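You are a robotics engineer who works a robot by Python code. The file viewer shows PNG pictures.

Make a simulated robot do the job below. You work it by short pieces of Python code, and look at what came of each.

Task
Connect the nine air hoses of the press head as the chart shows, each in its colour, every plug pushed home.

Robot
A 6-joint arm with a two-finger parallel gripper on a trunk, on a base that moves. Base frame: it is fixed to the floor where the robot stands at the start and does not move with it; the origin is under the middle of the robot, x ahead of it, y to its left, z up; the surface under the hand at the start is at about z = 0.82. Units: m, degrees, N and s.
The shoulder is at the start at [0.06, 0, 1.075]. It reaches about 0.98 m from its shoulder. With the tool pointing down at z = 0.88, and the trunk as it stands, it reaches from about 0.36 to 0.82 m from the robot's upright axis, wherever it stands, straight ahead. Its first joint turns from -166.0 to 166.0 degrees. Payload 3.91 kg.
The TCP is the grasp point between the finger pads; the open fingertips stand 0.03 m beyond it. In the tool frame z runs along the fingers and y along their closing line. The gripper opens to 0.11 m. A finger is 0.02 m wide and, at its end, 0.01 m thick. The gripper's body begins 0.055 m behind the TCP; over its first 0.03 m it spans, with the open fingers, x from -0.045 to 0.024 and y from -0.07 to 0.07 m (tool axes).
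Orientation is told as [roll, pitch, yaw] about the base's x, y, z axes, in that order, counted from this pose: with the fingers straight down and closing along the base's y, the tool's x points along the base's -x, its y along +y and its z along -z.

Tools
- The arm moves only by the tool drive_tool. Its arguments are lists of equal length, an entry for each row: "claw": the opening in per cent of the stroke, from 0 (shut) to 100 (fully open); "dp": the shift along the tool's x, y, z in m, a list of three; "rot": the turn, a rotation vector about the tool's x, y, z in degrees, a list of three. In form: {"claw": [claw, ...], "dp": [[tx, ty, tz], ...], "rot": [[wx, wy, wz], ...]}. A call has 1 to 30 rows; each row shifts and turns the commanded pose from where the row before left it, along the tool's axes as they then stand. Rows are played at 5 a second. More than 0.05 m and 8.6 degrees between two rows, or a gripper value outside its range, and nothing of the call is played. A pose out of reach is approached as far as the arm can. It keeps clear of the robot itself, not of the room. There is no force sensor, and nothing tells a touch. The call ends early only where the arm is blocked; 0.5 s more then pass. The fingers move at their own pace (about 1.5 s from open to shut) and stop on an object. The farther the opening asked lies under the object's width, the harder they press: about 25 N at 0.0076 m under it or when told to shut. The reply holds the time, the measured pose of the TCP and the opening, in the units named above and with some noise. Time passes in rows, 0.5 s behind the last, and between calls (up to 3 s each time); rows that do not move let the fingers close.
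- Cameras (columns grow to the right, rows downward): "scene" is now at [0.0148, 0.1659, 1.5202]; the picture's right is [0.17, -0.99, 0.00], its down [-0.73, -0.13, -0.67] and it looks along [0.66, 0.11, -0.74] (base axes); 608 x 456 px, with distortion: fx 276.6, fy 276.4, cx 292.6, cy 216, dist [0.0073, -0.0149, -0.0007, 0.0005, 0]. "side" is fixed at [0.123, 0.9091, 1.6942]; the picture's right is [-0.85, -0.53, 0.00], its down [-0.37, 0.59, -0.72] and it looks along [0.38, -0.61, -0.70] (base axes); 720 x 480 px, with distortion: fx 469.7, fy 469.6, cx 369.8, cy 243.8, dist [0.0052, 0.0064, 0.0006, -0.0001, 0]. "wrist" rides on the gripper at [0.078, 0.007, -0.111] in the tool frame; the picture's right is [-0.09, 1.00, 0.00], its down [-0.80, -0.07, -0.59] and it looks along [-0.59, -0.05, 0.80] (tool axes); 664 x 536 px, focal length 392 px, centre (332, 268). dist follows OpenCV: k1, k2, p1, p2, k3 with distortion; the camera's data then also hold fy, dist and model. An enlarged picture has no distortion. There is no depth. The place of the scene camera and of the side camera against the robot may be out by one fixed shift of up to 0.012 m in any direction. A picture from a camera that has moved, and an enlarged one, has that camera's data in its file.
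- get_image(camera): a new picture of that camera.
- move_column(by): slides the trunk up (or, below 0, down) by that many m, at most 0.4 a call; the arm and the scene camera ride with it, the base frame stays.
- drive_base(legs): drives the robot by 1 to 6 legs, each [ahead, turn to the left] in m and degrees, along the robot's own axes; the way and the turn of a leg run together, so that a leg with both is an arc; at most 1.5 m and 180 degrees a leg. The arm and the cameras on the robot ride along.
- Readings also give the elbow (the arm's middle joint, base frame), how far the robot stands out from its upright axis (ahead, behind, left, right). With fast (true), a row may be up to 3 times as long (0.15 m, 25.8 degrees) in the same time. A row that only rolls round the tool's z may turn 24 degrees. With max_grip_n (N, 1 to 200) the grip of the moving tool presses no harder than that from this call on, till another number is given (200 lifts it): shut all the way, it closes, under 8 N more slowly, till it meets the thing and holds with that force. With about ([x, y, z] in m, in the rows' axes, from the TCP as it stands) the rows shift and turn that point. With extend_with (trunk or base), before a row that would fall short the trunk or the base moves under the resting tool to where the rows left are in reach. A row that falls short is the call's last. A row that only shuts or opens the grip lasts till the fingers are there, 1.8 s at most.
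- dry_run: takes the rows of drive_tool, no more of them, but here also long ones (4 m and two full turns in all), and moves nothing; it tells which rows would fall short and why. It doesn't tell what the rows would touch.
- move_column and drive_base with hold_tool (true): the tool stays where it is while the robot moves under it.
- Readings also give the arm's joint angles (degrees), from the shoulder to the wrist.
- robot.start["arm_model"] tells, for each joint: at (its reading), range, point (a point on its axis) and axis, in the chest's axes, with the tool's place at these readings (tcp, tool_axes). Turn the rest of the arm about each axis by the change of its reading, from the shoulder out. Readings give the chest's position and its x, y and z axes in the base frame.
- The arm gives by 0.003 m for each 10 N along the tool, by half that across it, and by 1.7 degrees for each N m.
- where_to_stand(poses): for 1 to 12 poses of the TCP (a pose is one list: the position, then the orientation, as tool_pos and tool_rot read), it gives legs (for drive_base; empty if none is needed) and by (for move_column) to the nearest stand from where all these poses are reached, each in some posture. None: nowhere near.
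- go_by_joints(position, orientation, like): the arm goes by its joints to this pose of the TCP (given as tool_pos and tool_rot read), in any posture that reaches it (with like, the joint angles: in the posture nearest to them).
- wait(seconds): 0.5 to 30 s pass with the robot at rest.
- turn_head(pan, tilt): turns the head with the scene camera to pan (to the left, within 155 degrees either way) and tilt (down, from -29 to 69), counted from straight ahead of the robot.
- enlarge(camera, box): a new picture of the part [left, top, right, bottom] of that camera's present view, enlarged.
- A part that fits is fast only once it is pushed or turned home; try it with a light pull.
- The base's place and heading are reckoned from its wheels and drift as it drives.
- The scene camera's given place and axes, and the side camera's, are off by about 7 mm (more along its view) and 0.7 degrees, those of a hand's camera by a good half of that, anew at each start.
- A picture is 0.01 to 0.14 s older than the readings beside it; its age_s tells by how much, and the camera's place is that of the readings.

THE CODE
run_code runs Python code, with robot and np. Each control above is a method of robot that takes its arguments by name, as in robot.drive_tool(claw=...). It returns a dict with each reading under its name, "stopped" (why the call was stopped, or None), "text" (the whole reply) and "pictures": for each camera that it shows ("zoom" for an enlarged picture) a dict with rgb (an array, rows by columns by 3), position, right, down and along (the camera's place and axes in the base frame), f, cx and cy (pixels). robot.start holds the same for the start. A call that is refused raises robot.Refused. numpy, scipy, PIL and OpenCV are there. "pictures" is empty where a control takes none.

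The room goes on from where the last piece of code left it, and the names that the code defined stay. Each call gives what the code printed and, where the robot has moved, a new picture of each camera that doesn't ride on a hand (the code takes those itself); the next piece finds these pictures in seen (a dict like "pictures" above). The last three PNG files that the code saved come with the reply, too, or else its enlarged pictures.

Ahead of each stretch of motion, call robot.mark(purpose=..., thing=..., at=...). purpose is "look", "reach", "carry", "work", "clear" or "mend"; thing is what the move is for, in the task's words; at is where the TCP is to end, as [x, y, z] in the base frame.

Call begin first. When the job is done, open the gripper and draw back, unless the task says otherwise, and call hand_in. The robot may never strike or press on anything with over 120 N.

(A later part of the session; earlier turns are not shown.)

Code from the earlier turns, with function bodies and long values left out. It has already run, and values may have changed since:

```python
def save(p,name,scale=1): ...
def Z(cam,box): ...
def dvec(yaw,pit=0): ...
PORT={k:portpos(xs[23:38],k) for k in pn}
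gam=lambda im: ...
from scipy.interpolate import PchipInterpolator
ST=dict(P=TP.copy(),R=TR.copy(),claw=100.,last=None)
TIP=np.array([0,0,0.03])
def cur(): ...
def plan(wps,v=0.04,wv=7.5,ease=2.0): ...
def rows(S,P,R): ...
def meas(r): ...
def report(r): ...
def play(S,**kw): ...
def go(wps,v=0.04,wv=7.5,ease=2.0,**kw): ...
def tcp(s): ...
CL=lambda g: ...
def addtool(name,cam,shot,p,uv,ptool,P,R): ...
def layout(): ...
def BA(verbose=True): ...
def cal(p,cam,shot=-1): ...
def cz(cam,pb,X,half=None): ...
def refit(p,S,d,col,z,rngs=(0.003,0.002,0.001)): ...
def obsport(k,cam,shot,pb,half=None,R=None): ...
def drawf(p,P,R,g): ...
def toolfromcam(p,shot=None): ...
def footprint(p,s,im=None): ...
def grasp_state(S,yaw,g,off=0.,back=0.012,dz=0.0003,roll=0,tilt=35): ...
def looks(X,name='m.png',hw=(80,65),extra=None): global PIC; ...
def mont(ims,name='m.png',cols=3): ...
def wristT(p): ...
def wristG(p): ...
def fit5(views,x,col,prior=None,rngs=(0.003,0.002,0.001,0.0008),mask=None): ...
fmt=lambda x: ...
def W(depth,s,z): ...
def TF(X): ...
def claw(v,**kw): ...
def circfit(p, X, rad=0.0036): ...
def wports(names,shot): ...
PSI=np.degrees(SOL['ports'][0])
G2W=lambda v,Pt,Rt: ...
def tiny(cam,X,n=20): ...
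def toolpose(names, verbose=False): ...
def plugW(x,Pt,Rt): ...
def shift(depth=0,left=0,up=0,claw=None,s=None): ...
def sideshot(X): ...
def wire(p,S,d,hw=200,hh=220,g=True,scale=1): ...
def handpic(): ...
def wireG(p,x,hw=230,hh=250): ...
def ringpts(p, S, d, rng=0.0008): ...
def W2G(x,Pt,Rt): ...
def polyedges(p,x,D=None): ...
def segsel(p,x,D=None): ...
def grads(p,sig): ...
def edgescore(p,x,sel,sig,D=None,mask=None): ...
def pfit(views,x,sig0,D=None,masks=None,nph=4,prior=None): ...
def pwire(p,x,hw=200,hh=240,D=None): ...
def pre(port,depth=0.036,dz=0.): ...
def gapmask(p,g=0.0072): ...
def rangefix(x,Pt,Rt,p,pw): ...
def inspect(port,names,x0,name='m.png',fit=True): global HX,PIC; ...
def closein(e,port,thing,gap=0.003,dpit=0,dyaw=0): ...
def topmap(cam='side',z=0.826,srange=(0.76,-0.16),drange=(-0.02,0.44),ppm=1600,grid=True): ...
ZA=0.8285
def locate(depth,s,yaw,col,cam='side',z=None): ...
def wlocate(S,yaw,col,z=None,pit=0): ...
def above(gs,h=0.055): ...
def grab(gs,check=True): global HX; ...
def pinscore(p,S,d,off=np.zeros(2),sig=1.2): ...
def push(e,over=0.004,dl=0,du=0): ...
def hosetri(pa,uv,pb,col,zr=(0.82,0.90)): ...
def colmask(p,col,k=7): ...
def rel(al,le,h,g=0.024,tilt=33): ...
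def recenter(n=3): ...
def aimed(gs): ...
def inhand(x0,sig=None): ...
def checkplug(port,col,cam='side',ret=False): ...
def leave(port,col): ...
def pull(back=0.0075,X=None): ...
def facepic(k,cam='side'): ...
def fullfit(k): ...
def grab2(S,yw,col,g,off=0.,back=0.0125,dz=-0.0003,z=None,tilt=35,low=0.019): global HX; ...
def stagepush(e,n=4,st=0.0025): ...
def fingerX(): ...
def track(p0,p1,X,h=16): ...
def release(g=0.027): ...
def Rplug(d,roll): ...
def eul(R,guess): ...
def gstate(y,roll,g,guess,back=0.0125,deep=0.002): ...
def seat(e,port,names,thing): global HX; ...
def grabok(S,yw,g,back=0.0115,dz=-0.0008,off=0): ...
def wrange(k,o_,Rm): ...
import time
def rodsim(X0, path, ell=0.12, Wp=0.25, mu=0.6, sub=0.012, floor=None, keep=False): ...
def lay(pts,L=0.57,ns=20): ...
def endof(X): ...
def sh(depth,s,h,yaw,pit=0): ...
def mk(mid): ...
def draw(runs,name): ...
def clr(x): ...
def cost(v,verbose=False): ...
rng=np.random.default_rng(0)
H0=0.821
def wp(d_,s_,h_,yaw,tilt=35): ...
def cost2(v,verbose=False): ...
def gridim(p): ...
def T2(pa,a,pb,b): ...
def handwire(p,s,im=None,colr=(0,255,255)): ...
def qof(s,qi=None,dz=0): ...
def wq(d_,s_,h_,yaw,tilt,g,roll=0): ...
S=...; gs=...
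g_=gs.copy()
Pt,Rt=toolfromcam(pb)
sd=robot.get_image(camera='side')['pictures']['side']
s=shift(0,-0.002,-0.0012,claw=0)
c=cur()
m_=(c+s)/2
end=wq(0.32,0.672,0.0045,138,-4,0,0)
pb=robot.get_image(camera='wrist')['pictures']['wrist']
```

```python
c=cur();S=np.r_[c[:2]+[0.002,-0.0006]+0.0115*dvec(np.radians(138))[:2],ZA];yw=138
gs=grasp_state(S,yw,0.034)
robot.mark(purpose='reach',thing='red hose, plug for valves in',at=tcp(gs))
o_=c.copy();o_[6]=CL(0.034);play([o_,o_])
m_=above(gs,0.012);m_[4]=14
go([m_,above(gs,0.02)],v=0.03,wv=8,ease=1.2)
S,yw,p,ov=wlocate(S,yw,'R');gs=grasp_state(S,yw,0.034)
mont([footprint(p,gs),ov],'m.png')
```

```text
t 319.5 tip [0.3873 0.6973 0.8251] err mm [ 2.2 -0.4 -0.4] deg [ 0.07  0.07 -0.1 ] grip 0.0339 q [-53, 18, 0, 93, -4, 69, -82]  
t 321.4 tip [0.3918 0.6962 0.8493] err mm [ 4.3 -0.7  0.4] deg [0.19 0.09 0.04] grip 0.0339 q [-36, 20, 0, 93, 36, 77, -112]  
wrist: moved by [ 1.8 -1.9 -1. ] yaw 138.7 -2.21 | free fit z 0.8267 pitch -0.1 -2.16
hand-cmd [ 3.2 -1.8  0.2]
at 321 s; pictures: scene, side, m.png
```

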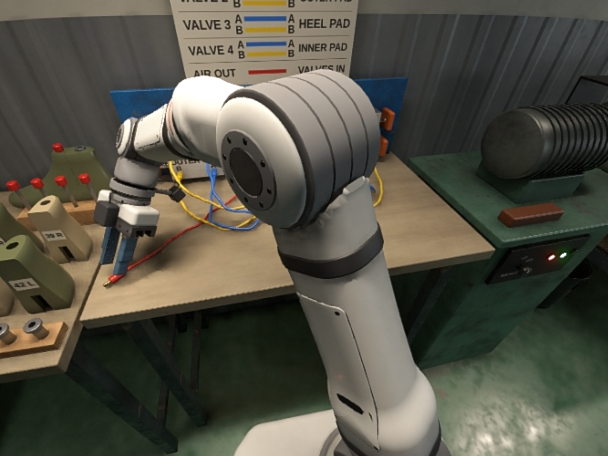

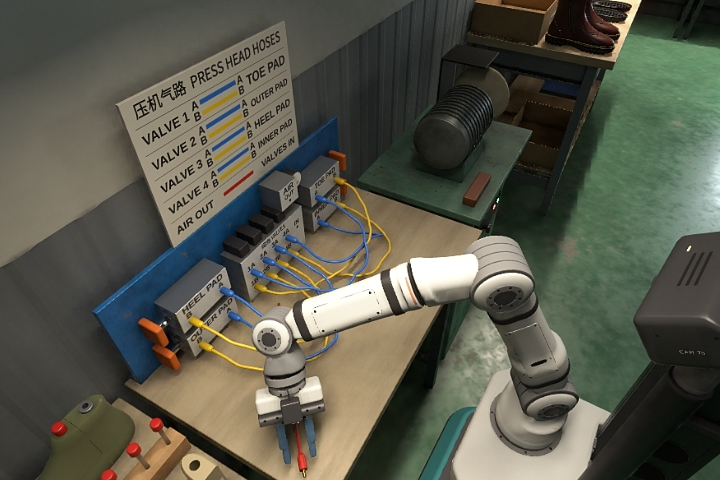

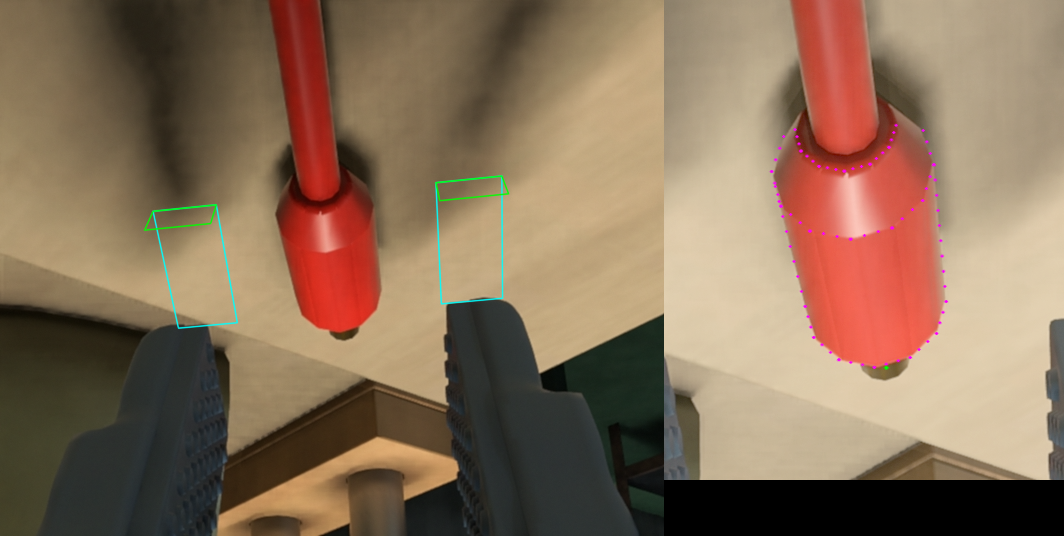

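```python
gs=aimed(grasp_state(S,yw,0.034,back=0.0118,dz=-0.0003))
go([above(gs,0.011),gs],v=0.01,ease=1);claw(0)
HX,pw=inhand(np.array([0.012,0,0.0005,0,0]));z,fv=pfit([pw],HX,[.003,.0004,.003,.02,.15],nph=4);print(fmt(z),fv)
save(np.array(pwire(pw,z,230,250)),'m0.png')
# the hoses that lie in front of the IN port, in 3-D
sd=robot.get_image(camera='side')['pictures']['side'];sc=robot.get_image(camera='scene')['pictures']['scene']
A_=cz('side',sd,W(0.15,0.24,0.87),(90,60));B_=cz('scene',sc,W(0.15,0.24,0.87),(80,60))
mont([gridim(A_),gridim(B_)],'m.png',2)
```

```text
aim offset [ 3.2 -1.8  0.2]
t 322.8 tip [0.3875 0.6969 0.827 ] err mm [ 1.4 -0.1 -0.2] deg [ 0.   -0.   -0.24] grip 0.0339 q [-36, 21, 0, 95, 36, 75, -114]  
t 323.7 tip [0.3877 0.6972 0.8273] err mm [1.6 0.2 0.1] deg [-0.06  0.05 -0.18] grip 0.0132 q [-36, 21, 0, 95, 36, 75, -114]  
in hand [12.8 -0.  -0.5  0.5 -0. ] -1.2
[13.1 -0.1 -0.6 -0.2  0.2] -2.5032921515954962
at 324 s; pictures: scene, side, m0.png, m.png
```

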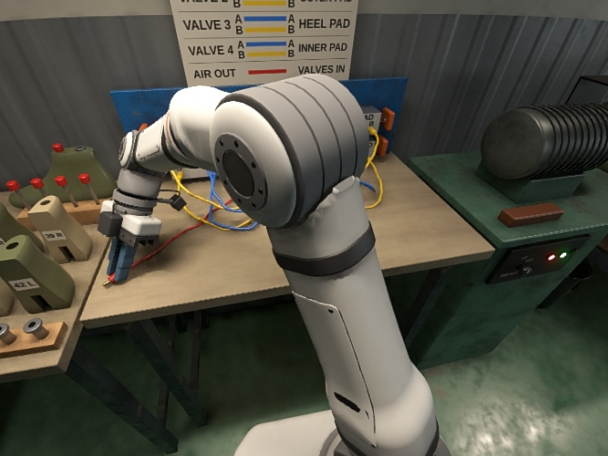

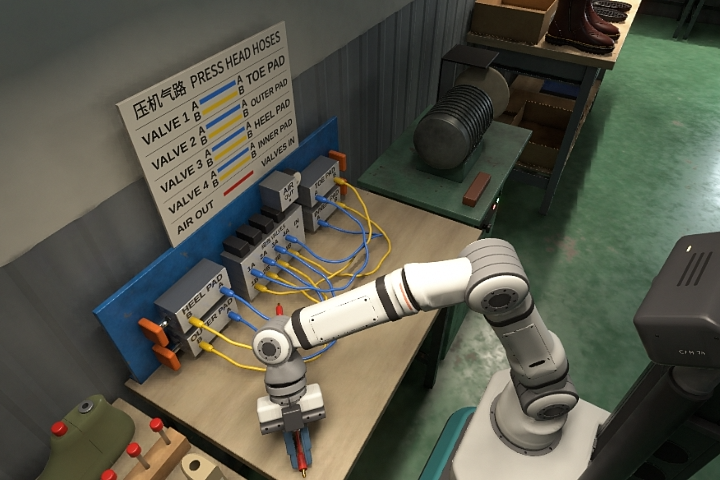

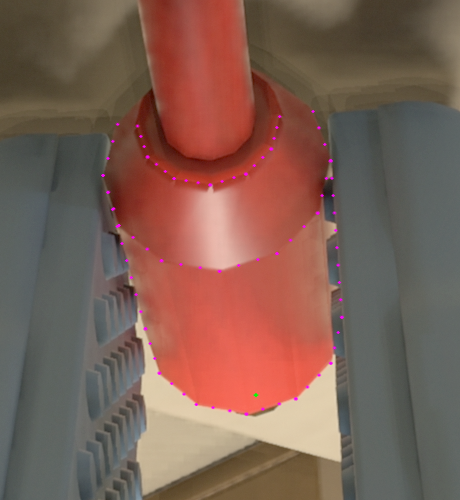

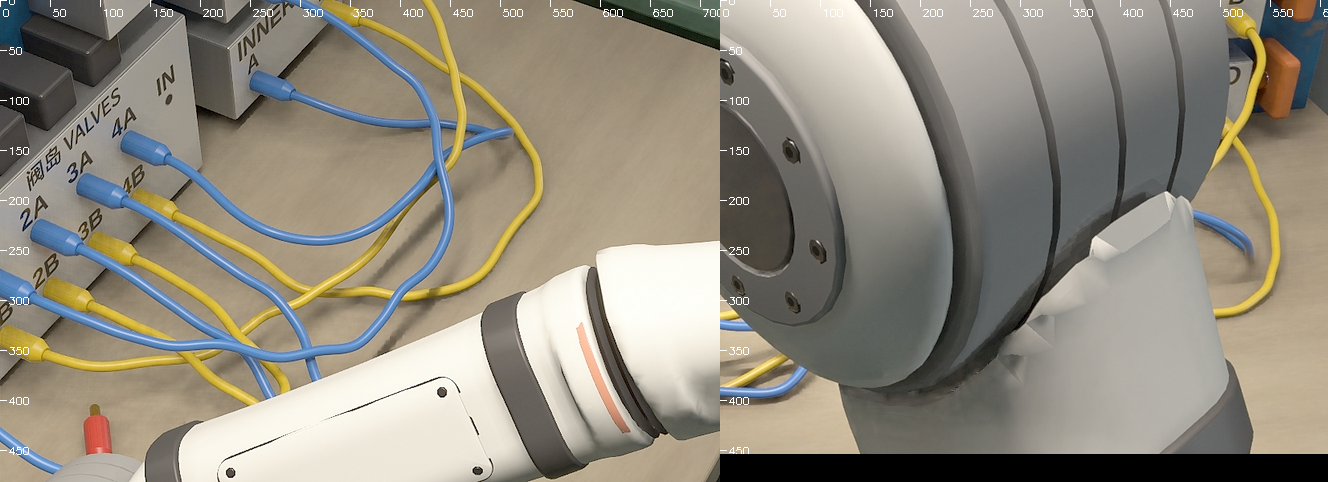

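```python
HX=(z+HX)/2
RED=lay([(0.328,0.681),(0.25,0.60),(0.175,0.525),(0.13,0.475),(0.062,0.40)],ns=15);print(np.linalg.norm(np.diff(RED,axis=0),axis=1).sum())
RID=np.array([(0.03,0.397,.085),(0.12,0.385,.075),(0.185,0.345,.06),(0.205,0.29,.055),(0.205,0.24,.058),(0.175,0.17,.075),(0.11,0.135,.10)]);RIDp=PchipInterpolator(np.arange(7),RID,axis=0)(np.linspace(0,6,60))
def floorf(X):
    D=np.linalg.norm(X[:,None,:2]-RIDp[None,:,:2],axis=2);j=D.argmin(1);d=D.min(1);h=RIDp[j,2]*np.clip(1.6-d/0.015,0,1)
    h[X[:,2]<h-0.03]=0;h[:4]=0;return h
ext=[sh(0.32,0.672,0.0075,138.7),sh(0.335,0.678,0.05,138),sh(0.40,0.69,0.19,132,8),sh(0.41,0.67,0.29,118,15)]
PAR=[(0.125,0.12,0.6),(0.13,0.12,0.4),(0.14,0.1,0.35)]
ST0={pr:rodsim(RED,ext,*pr) for pr in PAR};print([endof(x) for x in ST0.values()])
def cost3(v,verbose=False):
    pth=np.array([ext[-1]]+[sh(*m) for m in v.reshape(-1,5)]+[sh(0.06,0.222,0.105,PSI),sh(0.012,0.222,0.087,PSI)]);c=np.linalg.norm(np.diff(pth[:,:3],axis=0),axis=1).sum()*0.8+abs(np.diff(pth[:,3])).sum()/500+abs(np.diff(pth[:,4])).sum()/500;R=[]
    for pr in PAR:
        out=rodsim(ST0[pr],pth,*pr,sub=0.025,floor=floorf,keep=True);R.append(out)
        cl=min(clr(X[-1])+max(0,X[-1,2]-0.06) for X in out[3:]);md=max([X[-1,0] for X in out if X[-1,2]<0.03]+[0]);ce=min(clr(out[-1][-1]),clr(out[-1][-2]))
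        c+=5*max(0,0.025-cl)+8*max(0,0.06-ce)+10*max(0,md-0.335)
        if verbose: print(pr,endof(out[-1]),'pitch',round(np.degrees(np.arcsin((out[-1][-1,2]-out[-1][-2,2])/0.03))),round(cl,3),round(md,3))
    return (c,R) if verbose else c
res={}
for name,lo,hi in(('left',[[0.25,0.35,0.2,0,0],[0.15,0.1,0.12,-70,0],[0.08,0.12,0.13,-50,0]],[[0.44,0.62,0.40,90,30],[0.38,0.42,0.36,30,30],[0.2,0.3,0.24,15,15]]),
                  ('right',[[0.22,0.35,0.3,40,0],[0.12,0.1,0.22,10,0],[0.08,0.18,0.13,0,0]],[[0.42,0.6,0.43,120,35],[0.32,0.35,0.42,90,35],[0.2,0.34,0.28,60,15]])):
    lo=np.array(lo,float).ravel();hi=np.array(hi,float).ravel();mu_=(lo+hi)/2;sg=(hi-lo)/3.2;t0=time.time();best=(9e9,None)
    for it in range(10):
        V=np.clip(mu_+sg*rng.standard_normal((24,15)),lo,hi);cs=np.array([cost3(v) for v in V]);o=np.argsort(cs)
        if cs[o[0]]<best[0]: best=(cs[o[0]],V[o[0]])
        el=np.vstack([V[o[:5]],best[1]]);mu_=el.mean(0);sg=0.5*sg+0.5*el.std(0)
        if time.time()-t0>85: break
    print(name,it,best[0]);print(np.round(best[1].reshape(-1,5),3));res[name]=(best[1],cost3(best[1],True)[1])
draw(res['left'][1]+res['right'][1],'sim.png')
```

```text
0.38794869350699285
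[(array([0.236, 0.517, 0.007]), -25.0), (array([0.241, 0.512, 0.007]), -26.0), (array([0.25 , 0.502, 0.007]), -30.0)]
left 5 1.134051606499559
[[ 0.322  0.415  0.297 34.629 19.333]
 [ 0.206  0.23   0.252 16.849 22.859]
 [ 0.094  0.198  0.171 -8.529  1.937]]
(0.125, 0.12, 0.6) (array([0.306, 0.414, 0.007]), 127.0) pitch -12 0.029 0.311
(0.13, 0.12, 0.4) (array([0.319, 0.399, 0.007]), 133.0) pitch -13 0.029 0.326
(0.14, 0.1, 0.35) (array([0.333, 0.378, 0.007]), 140.0) pitch -13 0.029 0.343
right 5 1.128453961972447
[[ 0.263  0.497  0.392 68.761 24.814]
 [ 0.212  0.155  0.366 59.765 32.738]
 [ 0.111  0.261  0.178 27.799 10.945]]
(0.125, 0.12, 0.6) (array([0.305, 0.046, 0.007]), -122.0) pitch -11 0.044 0.327
(0.13, 0.12, 0.4) (array([0.3  , 0.027, 0.007]), -126.0) pitch -11 0.046 0.329
(0.14, 0.1, 0.35) (array([0.312, 0.039, 0.007]), -131.0) pitch -13 0.055 0.335
at 324 s; pictures: sim.png
```

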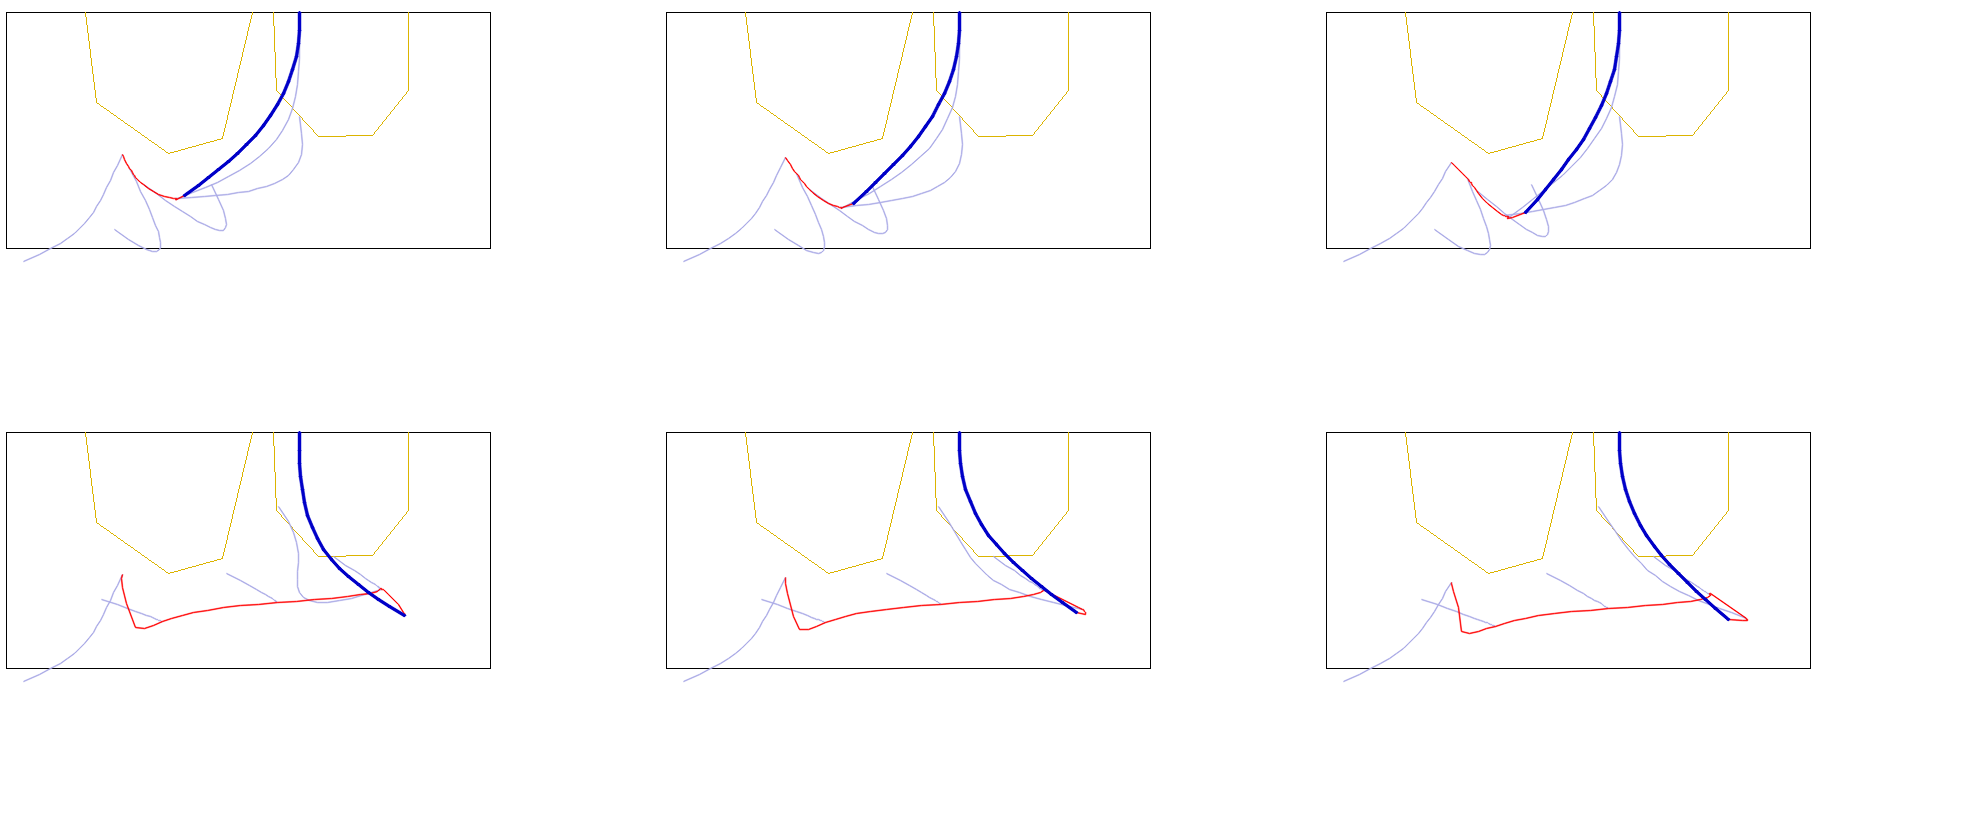

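```python
robot.mark(purpose='carry',thing='red hose, plug for valves in',at=tcp(np.array(pre('IN',0.037))))
W1=[wq(0.335,0.678,0.05,138,35,0),wq(0.40,0.69,0.19,132,43,0),wq(0.41,0.67,0.29,118,50,0)]
W2=[wq(0.322,0.415,0.297,35,54,0),wq(0.206,0.23,0.252,14,55,0),wq(0.094,0.205,0.165,-5,38,0),pre('IN',0.056,0.014),pre('IN',0.037)]
Sx=plan(W1+W2,0.06,12,1);print(len(Sx));a_,_,_=rows(Sx,ST['P'],ST['R']);r=robot.dry_run(**a_);print(r['text'][:600])
if 'every row is in reach' in r['text']:
    go(W1,v=0.028,ease=2)
    sd=robot.get_image(camera='side')['pictures']['side'];sc=robot.get_image(camera='scene')['pictures']['scene']
    mont([cz('side',sd,W(0.22,0.55,0.87),(120,90))['rgb'],cz('scene',sc,W(0.22,0.55,0.87),(100,75))['rgb'],robot.get_image(camera='wrist')['pictures']['wrist']['rgb']],'m.png',3)
```

```text
21
would fall short: row 10, 11, 12, 13, 14, 15, 16, 17, 18, 19, 20 (row 10: the arm would meet the robot's body; short by 0.021 m and 7.0 degrees; another posture of the arm reaches the last pose; with extend_with the robot looks for a place from which the rows are in reach)
at 324 s; pictures: scene, side
```

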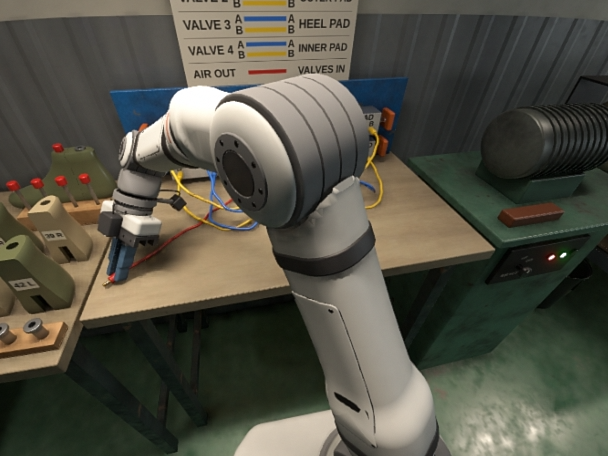

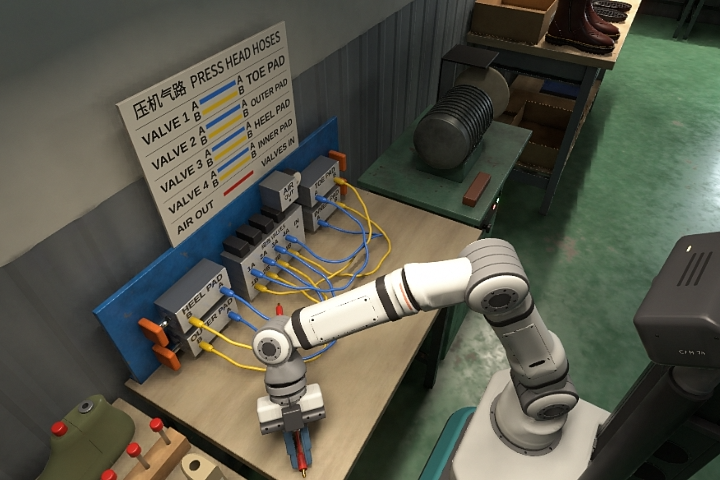

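```python
q=np.array([-36,21,95,36,75,-114.])
for i,s in enumerate(Sx):
    q,err=qof(s,q)
    if 6<=i<=14: print(i+1,np.round(TF(s[:3])-[0,0,H0],2),np.round(s[3:5]),q)
def q2pen(mid):
    pen=0;q=np.array([-36,10,80,36,75,-60.]);pts=np.array([[0.41,0.67,0.29,118,15]]+[list(m) for m in mid])
    for m in list(pts[1:])+list((pts[1:-1]+pts[:-2])/2):
        q,err=qof(wq(m[0],m[1],m[2],m[3],35+m[4],0),q);pen+=max(0,-13-q[1])*0.03+err*5
    return pen
lo=np.array([[0.25,0.35,0.22,0,-8],[0.15,0.1,0.15,-70,-8],[0.08,0.15,0.135,-35,-5]],float).ravel();hi=np.array([[0.38,0.58,0.38,90,15],[0.30,0.38,0.34,40,20],[0.16,0.28,0.22,15,10]],float).ravel()
mu_=np.clip(res['left'][0],lo,hi);sg=(hi-lo)/4.5;t0=time.time();best=(9e9,None)
for it in range(10):
    V=np.clip(mu_+sg*rng.standard_normal((24,15)),lo,hi);cs=np.array([cost3(v)+q2pen(v.reshape(-1,5)) for v in V]);o=np.argsort(cs)
    if cs[o[0]]<best[0]: best=(cs[o[0]],V[o[0]])
    el=np.vstack([V[o[:5]],best[1]]);mu_=el.mean(0);sg=0.5*sg+0.5*el.std(0)
    if time.time()-t0>130: break
print(it,best[0],q2pen(best[1].reshape(-1,5)));print(np.round(best[1].reshape(-1,5),3));cost3(best[1],True)
W2=[wq(m[0],m[1],m[2],m[3],35+m[4],0) for m in best[1].reshape(-1,5)]+[pre('IN',0.056,0.014),pre('IN',0.037)]
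Sx=plan(W1+W2,0.06,12,1);print(len(Sx));a_,_,_=rows(Sx,ST['P'],ST['R']);r=robot.dry_run(**a_);print(r['text'][:600])
```

```text
7 [0.41 0.64 0.29] [102.  51.] [-34. -10.  95.  48.  75. -72.]
8 [0.4  0.61 0.29] [90. 52.] [-31. -16. 100.  46.  69. -64.]
9 [0.39 0.58 0.3 ] [78. 53.] [-29. -21. 104.  42.  63. -56.]
10 [0.37 0.54 0.3 ] [67. 53.] [-27. -26. 107.  36.  58. -47.]
11 [0.36 0.5  0.3 ] [55. 53.] [-24. -29. 110.  29.  54. -37.]
12 [0.34 0.45 0.3 ] [43. 54.] [-19. -31. 111.  23.  51. -29.]
13 [0.31 0.4  0.3 ] [32. 54.] [-10. -31. 111.  22.  50. -27.]
14 [0.29 0.34 0.29] [27. 55.] [  3. -29. 112.  29.  51. -37.]
15 [0.26 0.29 0.28] [22. 55.] [ 12. -26. 111.  35.  50. -45.]
7 1.1652274845099089 0.03
[[ 0.342  0.391  0.301 84.212 13.568]
 [ 0.221  0.201  0.199 40.    18.448]
 [ 0.092  0.228  0.181 -0.097  4.57 ]]
(0.125, 0.12, 0.6) (array([0.306, 0.396, 0.007]), 122.0) pitch -8 0.022 0.306
(0.13, 0.12, 0.4) (array([0.323, 0.392, 0.007]), 135.0) pitch -13 0.019 0.331
(0.14, 0.1, 0.35) (array([0.333, 0.378, 0.007]), 140.0) pitch -13 0.016 0.343
21
every row is in reach
at 324 s; pictures: scene, side
```

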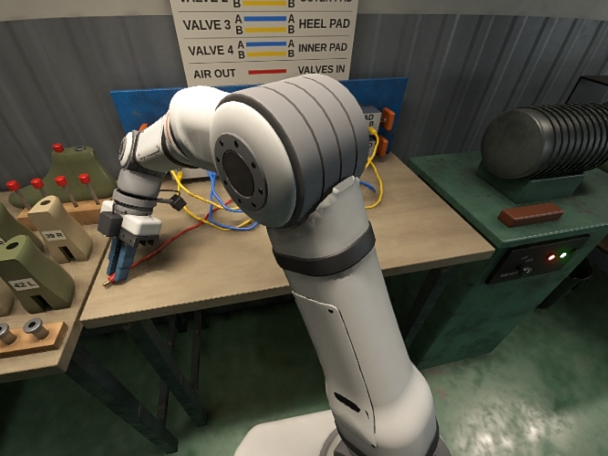

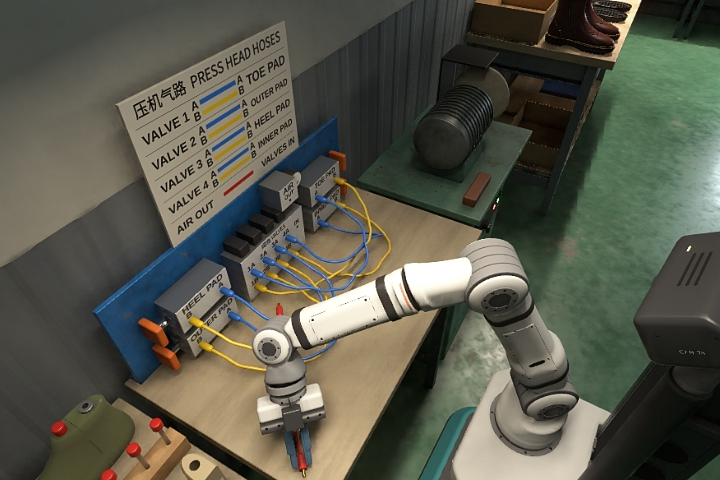

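```python
go(W1,v=0.028,ease=2)
sd=robot.get_image(camera='side')['pictures']['side'];sc=robot.get_image(camera='scene')['pictures']['scene']
mont([cz('side',sd,W(0.22,0.55,0.87),(120,90))['rgb'],cz('scene',sc,W(0.22,0.55,0.87),(100,75))['rgb'],robot.get_image(camera='wrist')['pictures']['wrist']['rgb']],'m.png',3)
```

```text
t 326.8 tip [0.2963 0.6915 1.1101] err mm [ 0.8  1.3 -1. ] deg [ 0.15 -0.07 -0.05] grip 0.0131 q [-37, -1, 0, 86, 49, 85, -80]
at 327 s; pictures: scene, side, m.png
```

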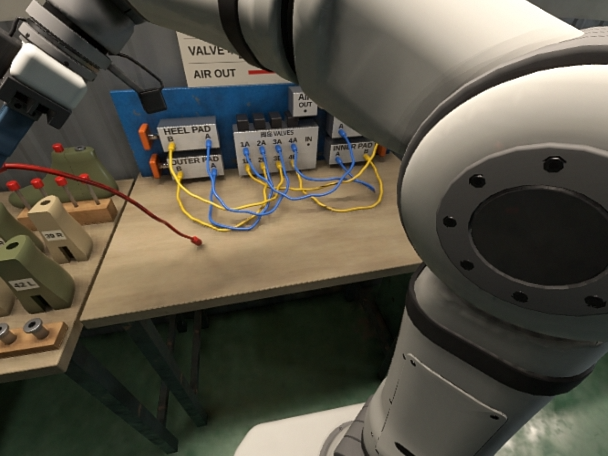

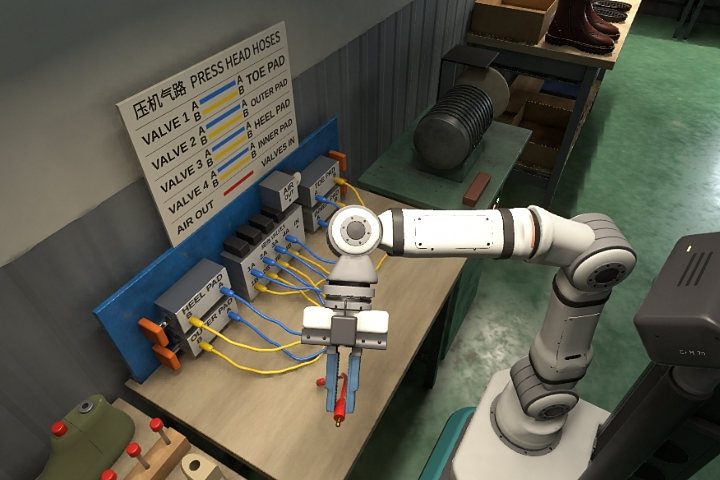

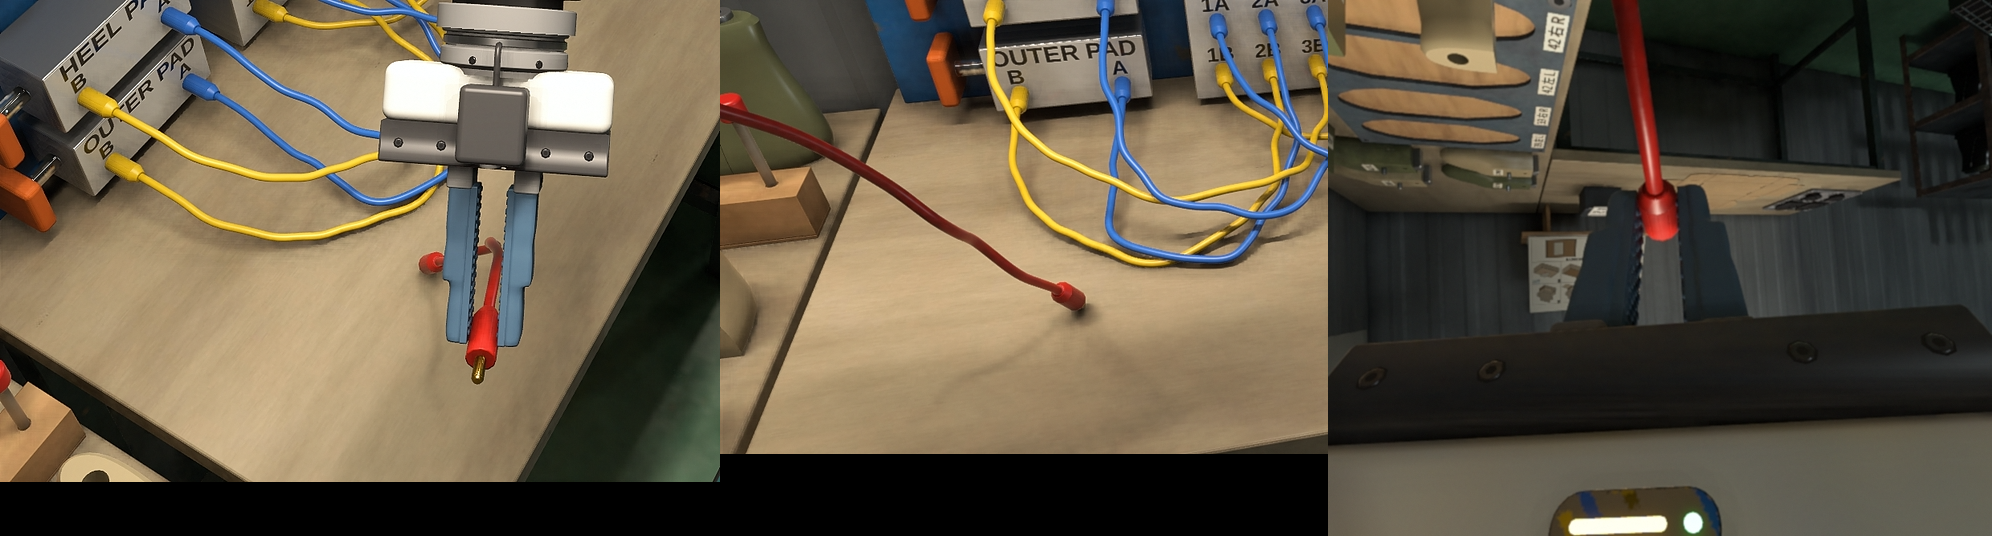

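```python
RED2=RED.copy();RED2[-1]=RED2[-2]+(RED2[-1]-RED2[-2])*0.041/0.03
pth=np.array(ext+[sh(*m) for m in best[1].reshape(-1,5)]+[sh(0.06,0.222,0.105,PSI),sh(0.012,0.222,0.087,PSI)])
for pr in PAR+[(0.13,0.1,0.8),(0.15,0.1,0.5)]:
    out=rodsim(RED2,pth,*pr,sub=0.02,floor=floorf,keep=True);print(pr,endof(out[-1]),[tuple(np.round(X[-1],2).tolist()) for X in out[18::6]])
go(W2[:2],v=0.034,ease=2.5)
sd=robot.get_image(camera='side')['pictures']['side'];sc=robot.get_image(camera='scene')['pictures']['scene']
mont([cz('side',sd,W(0.25,0.36,0.87),(120,90))['rgb'],cz('scene',sc,W(0.25,0.36,0.87),(100,75))['rgb']],'m.png',2)
```

```text
(0.125, 0.12, 0.6) (array([0.292, 0.406, 0.007]), 110.0) [(0.22, 0.51, 0.01), (0.22, 0.51, 0.01), (0.26, 0.44, 0.01), (0.28, 0.4, 0.01), (0.28, 0.4, 0.01), (0.28, 0.4, 0.01), (0.29, 0.4, 0.01)]
(0.13, 0.12, 0.4) (array([0.32 , 0.413, 0.007]), 130.0) [(0.23, 0.5, 0.01), (0.23, 0.5, 0.01), (0.27, 0.42, 0.01), (0.28, 0.39, 0.01), (0.28, 0.38, 0.01), (0.3, 0.4, 0.01), (0.32, 0.43, 0.01)]
(0.14, 0.1, 0.35) (array([0.329, 0.402, 0.007]), 134.0) [(0.23, 0.5, 0.01), (0.23, 0.49, 0.01), (0.26, 0.4, 0.01), (0.27, 0.38, 0.01), (0.27, 0.37, 0.01), (0.33, 0.42, 0.01), (0.33, 0.43, 0.01)]
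(0.13, 0.1, 0.8) (array([0.284, 0.403, 0.007]), 105.0) [(0.22, 0.51, 0.01), (0.22, 0.51, 0.01), (0.26, 0.44, 0.01), (0.28, 0.4, 0.01), (0.28, 0.4, 0.01), (0.28, 0.4, 0.01), (0.28, 0.4, 0.01)]
(0.15, 0.1, 0.5) (array([0.321, 0.413, 0.007]), 131.0) [(0.23, 0.5, 0.01), (0.23, 0.49, 0.01), (0.26, 0.4, 0.01), (0.27, 0.38, 0.01), (0.27, 0.38, 0.01), (0.31, 0.42, 0.01), (0.32, 0.43, 0.01)]
t 330.9 tip [0.5154 0.2341 1.0203] err mm [1.5 0.4 0.6] deg [-0.17 -0.08 -0.34] grip 0.0132 q [31, -9, 0, 110, 55, 67, -87]
at 331 s; pictures: scene, side, m.png
```

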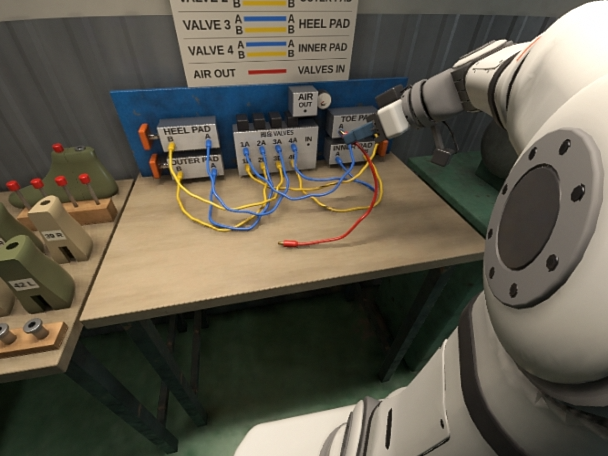

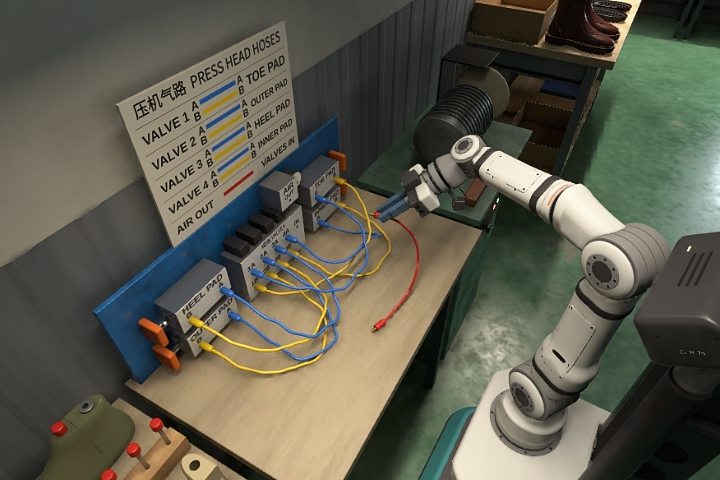

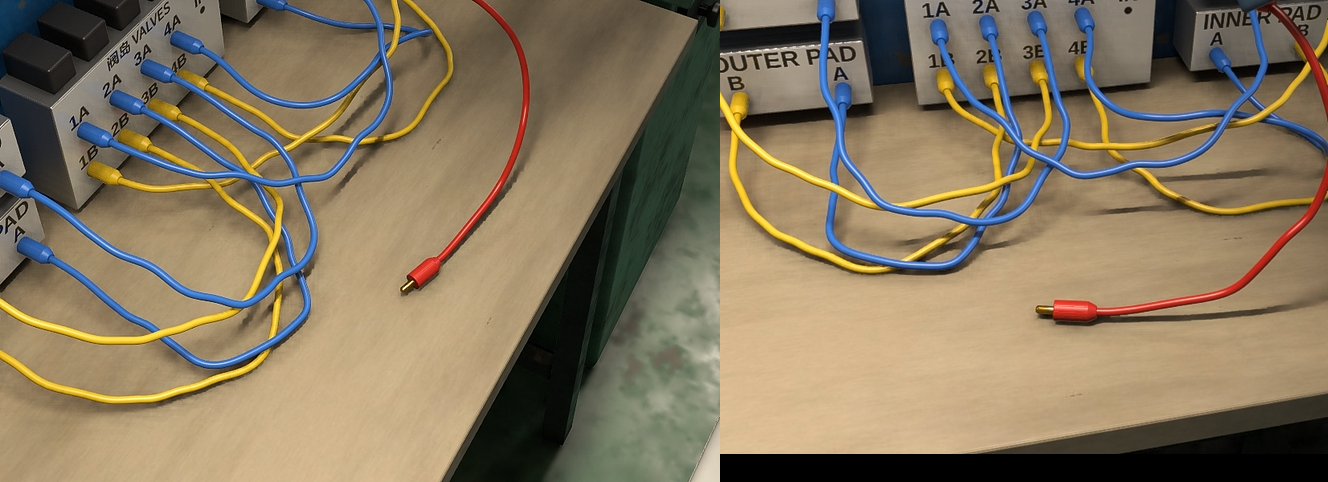

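```python
P='IN'
go([wq(0.105,0.222,0.165,4,39,0),pre(P,0.058,0.014),pre(P,0.039)],v=0.03,ease=2.5)
pw=handpic();z,fv=pfit([pw],HX,[.003,.0004,.003,.02,.15],nph=4);print(fmt(z),fv)
if fv<-1.6: HX=(z+HX)/2
Pt,Rt,e,pw=inspect(P,['IN'],HX,fit=False)
save(topmap(),'top.png')
```

```text
t 333.6 tip [0.6956 0.2664 0.9097] err mm [1.5 0.4 1.3] deg [ 0.    0.   -0.12] grip 0.0131 q [5, 13, 0, 93, 6, 39, -10]  
[13.2 -0.2 -1.  -0.2 -0.2] -2.350358249747138
ports ['IN'] shift [0.07 1.16 0.19] cost 1.3
pin tip depth,left,up mm [9.6 0.1 1. ] shoulder [22.6  0.2  1. ] yaw,pitch [-0.1 -0. ] hand-cmd [-3.3  0.3  1.8]
at 334 s; pictures: scene, side, m.png, top.png
```

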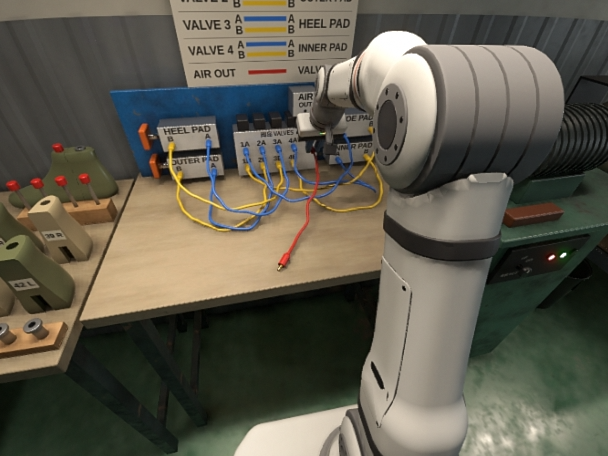

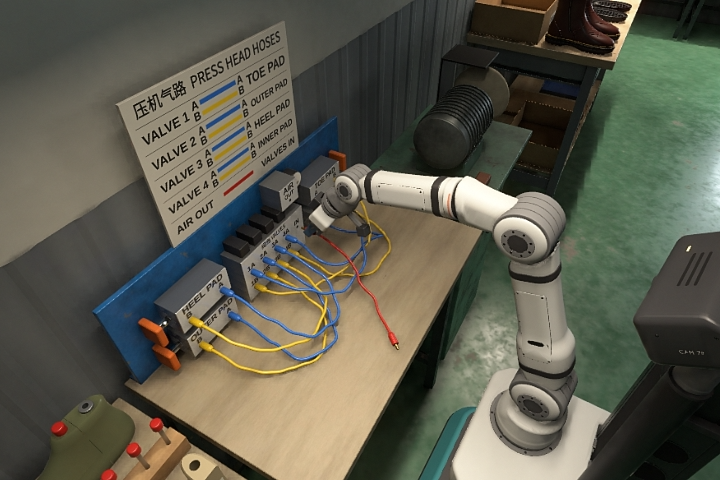

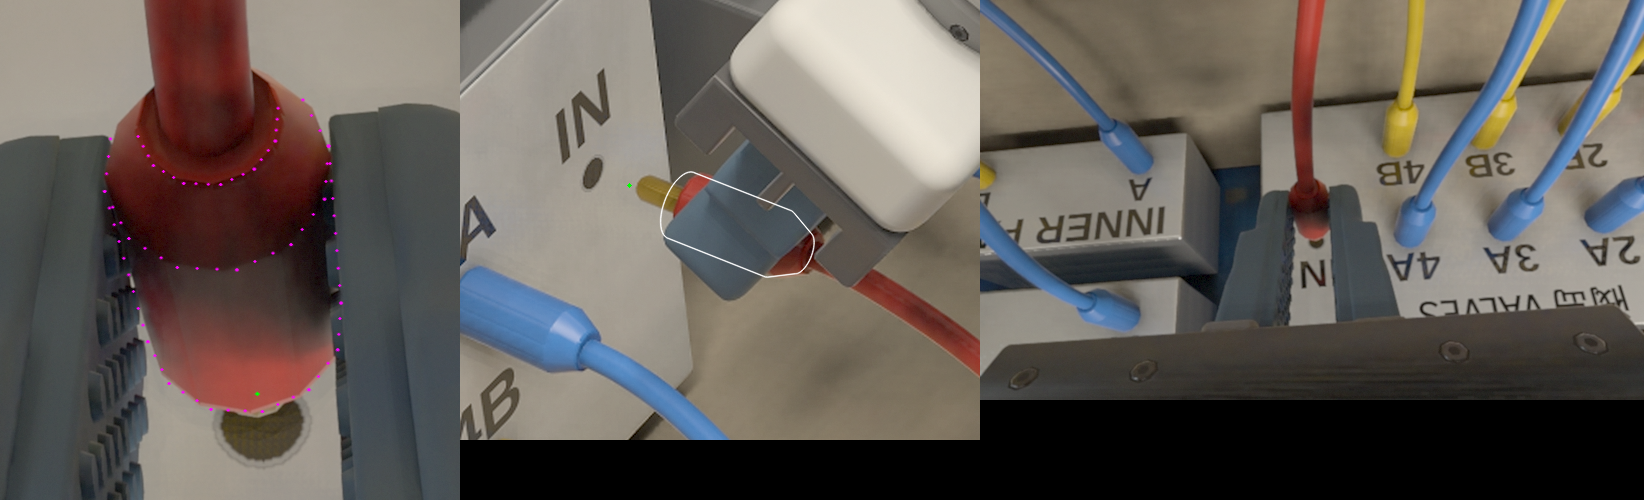

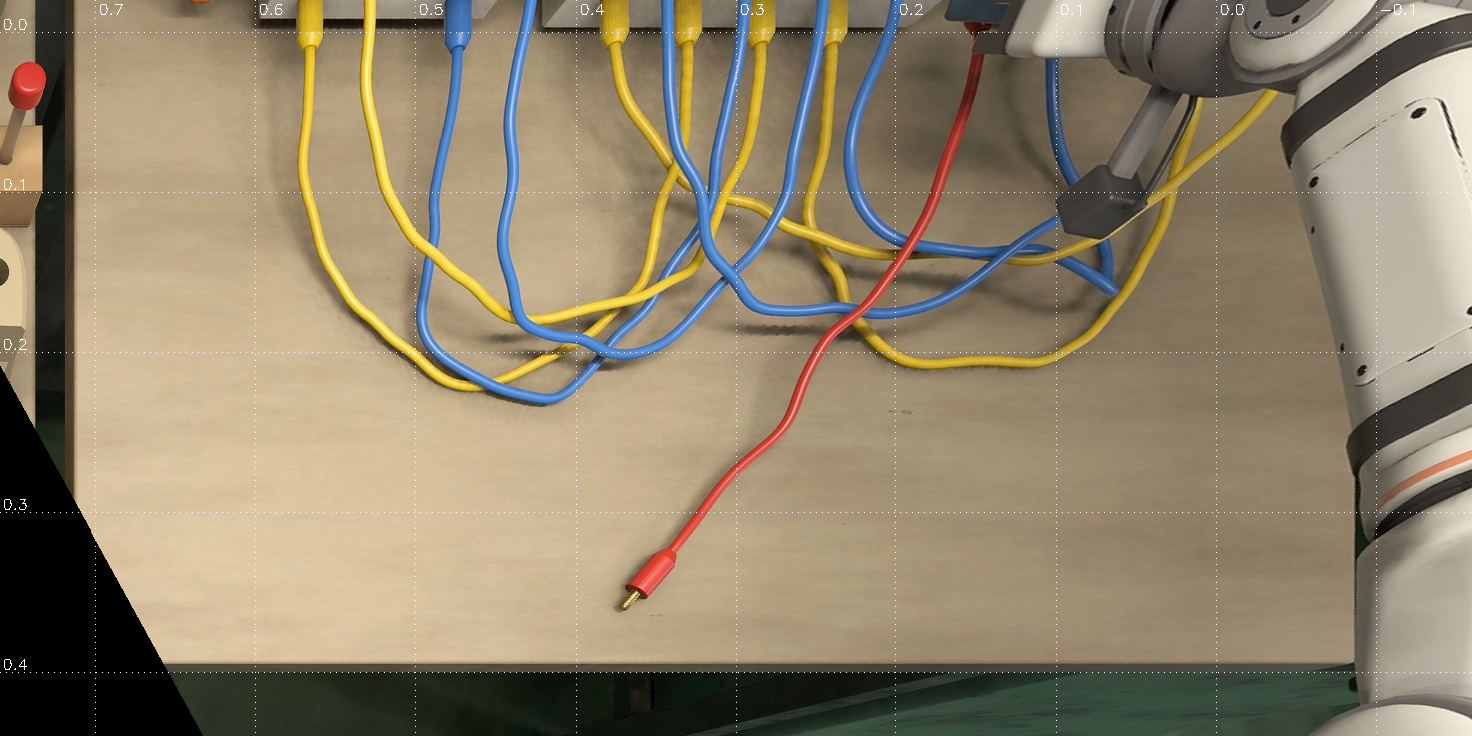

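```python
closein(e,'IN','red plug into valves in',gap=0.003)
Pt,Rt,e,pw=inspect('IN',['IN'],HX,name='m1.png',fit=False)
S_,d_=plugW(HX,Pt,Rt);b_=rangefix(HX,Pt,Rt,tiny('side',S_),pw)
print(np.round((TF(plugW(b_[3],Pt,Rt)[0]+0.013*d_)-TF(PORT['IN']))*1000,1))
```

```text
t 334.5 tip [0.7009 0.266  0.9074] err mm [ 0.2 -0.3  0.1] deg [ 0.   -0.   -0.12] grip 0.0131 q [5, 14, 0, 92, 6, 39, -10]  
ports ['IN'] shift [0.1  0.37 0.27] cost 0.3
pin tip depth,left,up mm [ 3.8  0.  -0.9] shoulder [16.8  0.1 -0.9] yaw,pitch [-0.1 -0.1] hand-cmd [-2.5  0.3  0.9]
side view: score 0.85 range -3.5 mm, across +0.00 mm [ 9.9  0.   0.7 -0.  -0.1]
[7.  0.2 0.6]
at 335 s; pictures: scene, side, m1.png
```

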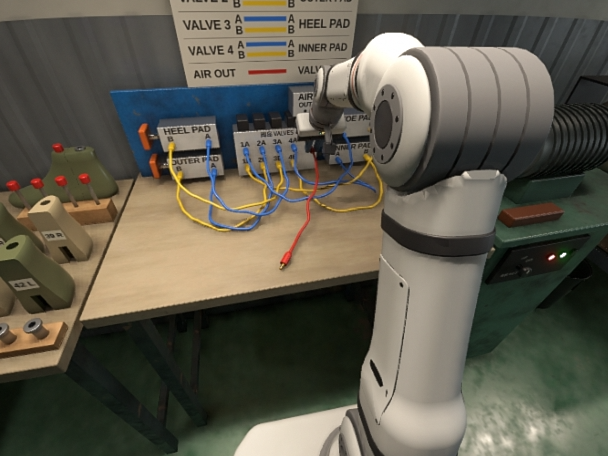

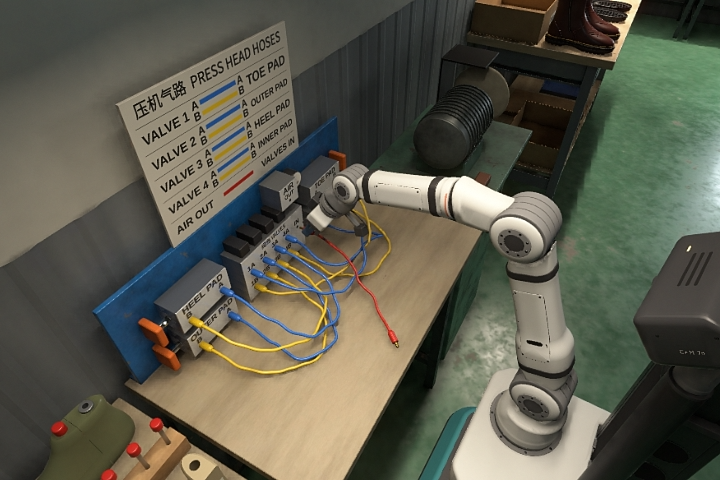

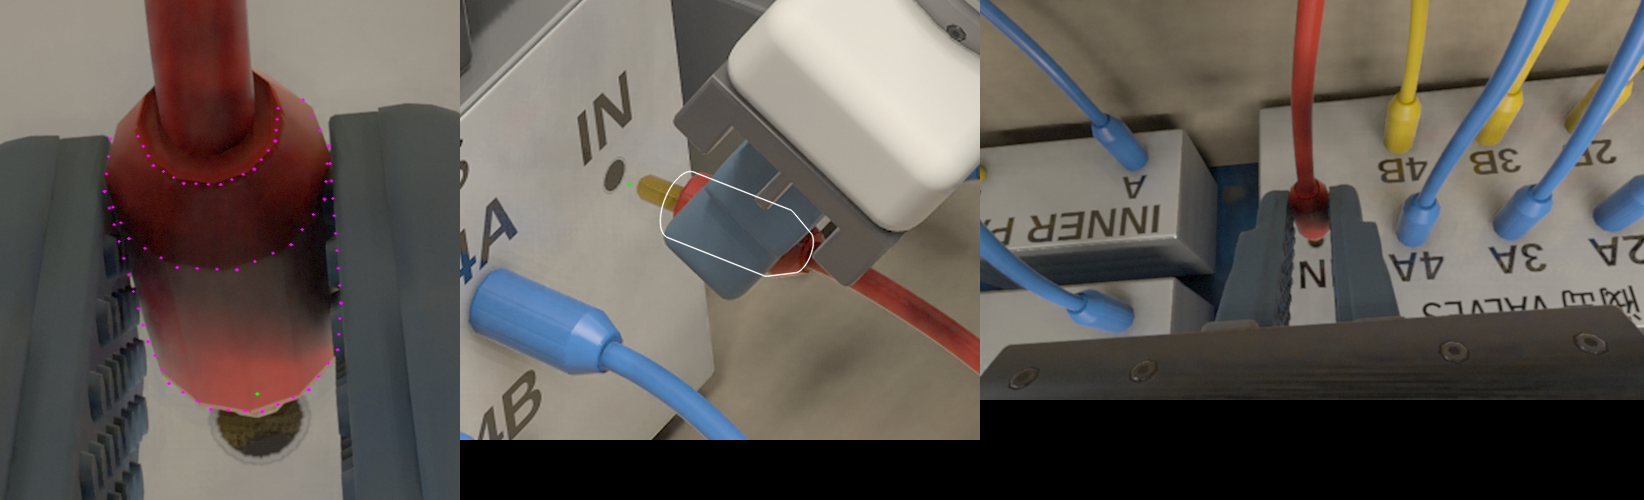

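```python
e=np.array([0.0066,0.0002,0.0003])
push(e,over=0.0065)
Pt,Rt,e,pw=inspect('IN',[],HX,fit=False,name='m2.png')
if e[0]<-0.0115:
    s=shift(0.006);play([(cur()+s)/2,s])
sd=robot.get_image(camera='side')['pictures']['side'];sc=robot.get_image(camera='scene')['pictures']['scene']
C=W(0.325,0.345,0.832);ps=cz('side',sd,C);pc=cz('scene',sc,C)
mont([gridim(ps),gridim(pc)],'z.png',2)
```

```text
t 336.2 tip [0.7215 0.2653 0.9087] err mm [-5.  -2.5  1.8] deg [-0.03  0.5  -0.02] grip 0.0132 q [4, 17, 0, 88, 6, 41, -10]  
ports [] shift [0. 0. 0.] cost 0.0
pin tip depth,left,up mm [-16.3  -0.7  -0.2] shoulder [-3.3 -0.7 -0.1] yaw,pitch [-0.1 -0.5] hand-cmd [ 3.5 -0.2  2.1]
t 336.8 tip [0.7214 0.2652 0.9085] err mm [ 0.8 -2.2  1.5] deg [0.08 0.1  0.03] grip 0.0132 q [4, 17, 0, 89, 6, 40, -10]
at 337 s; pictures: scene, side, m2.png, z.png
```

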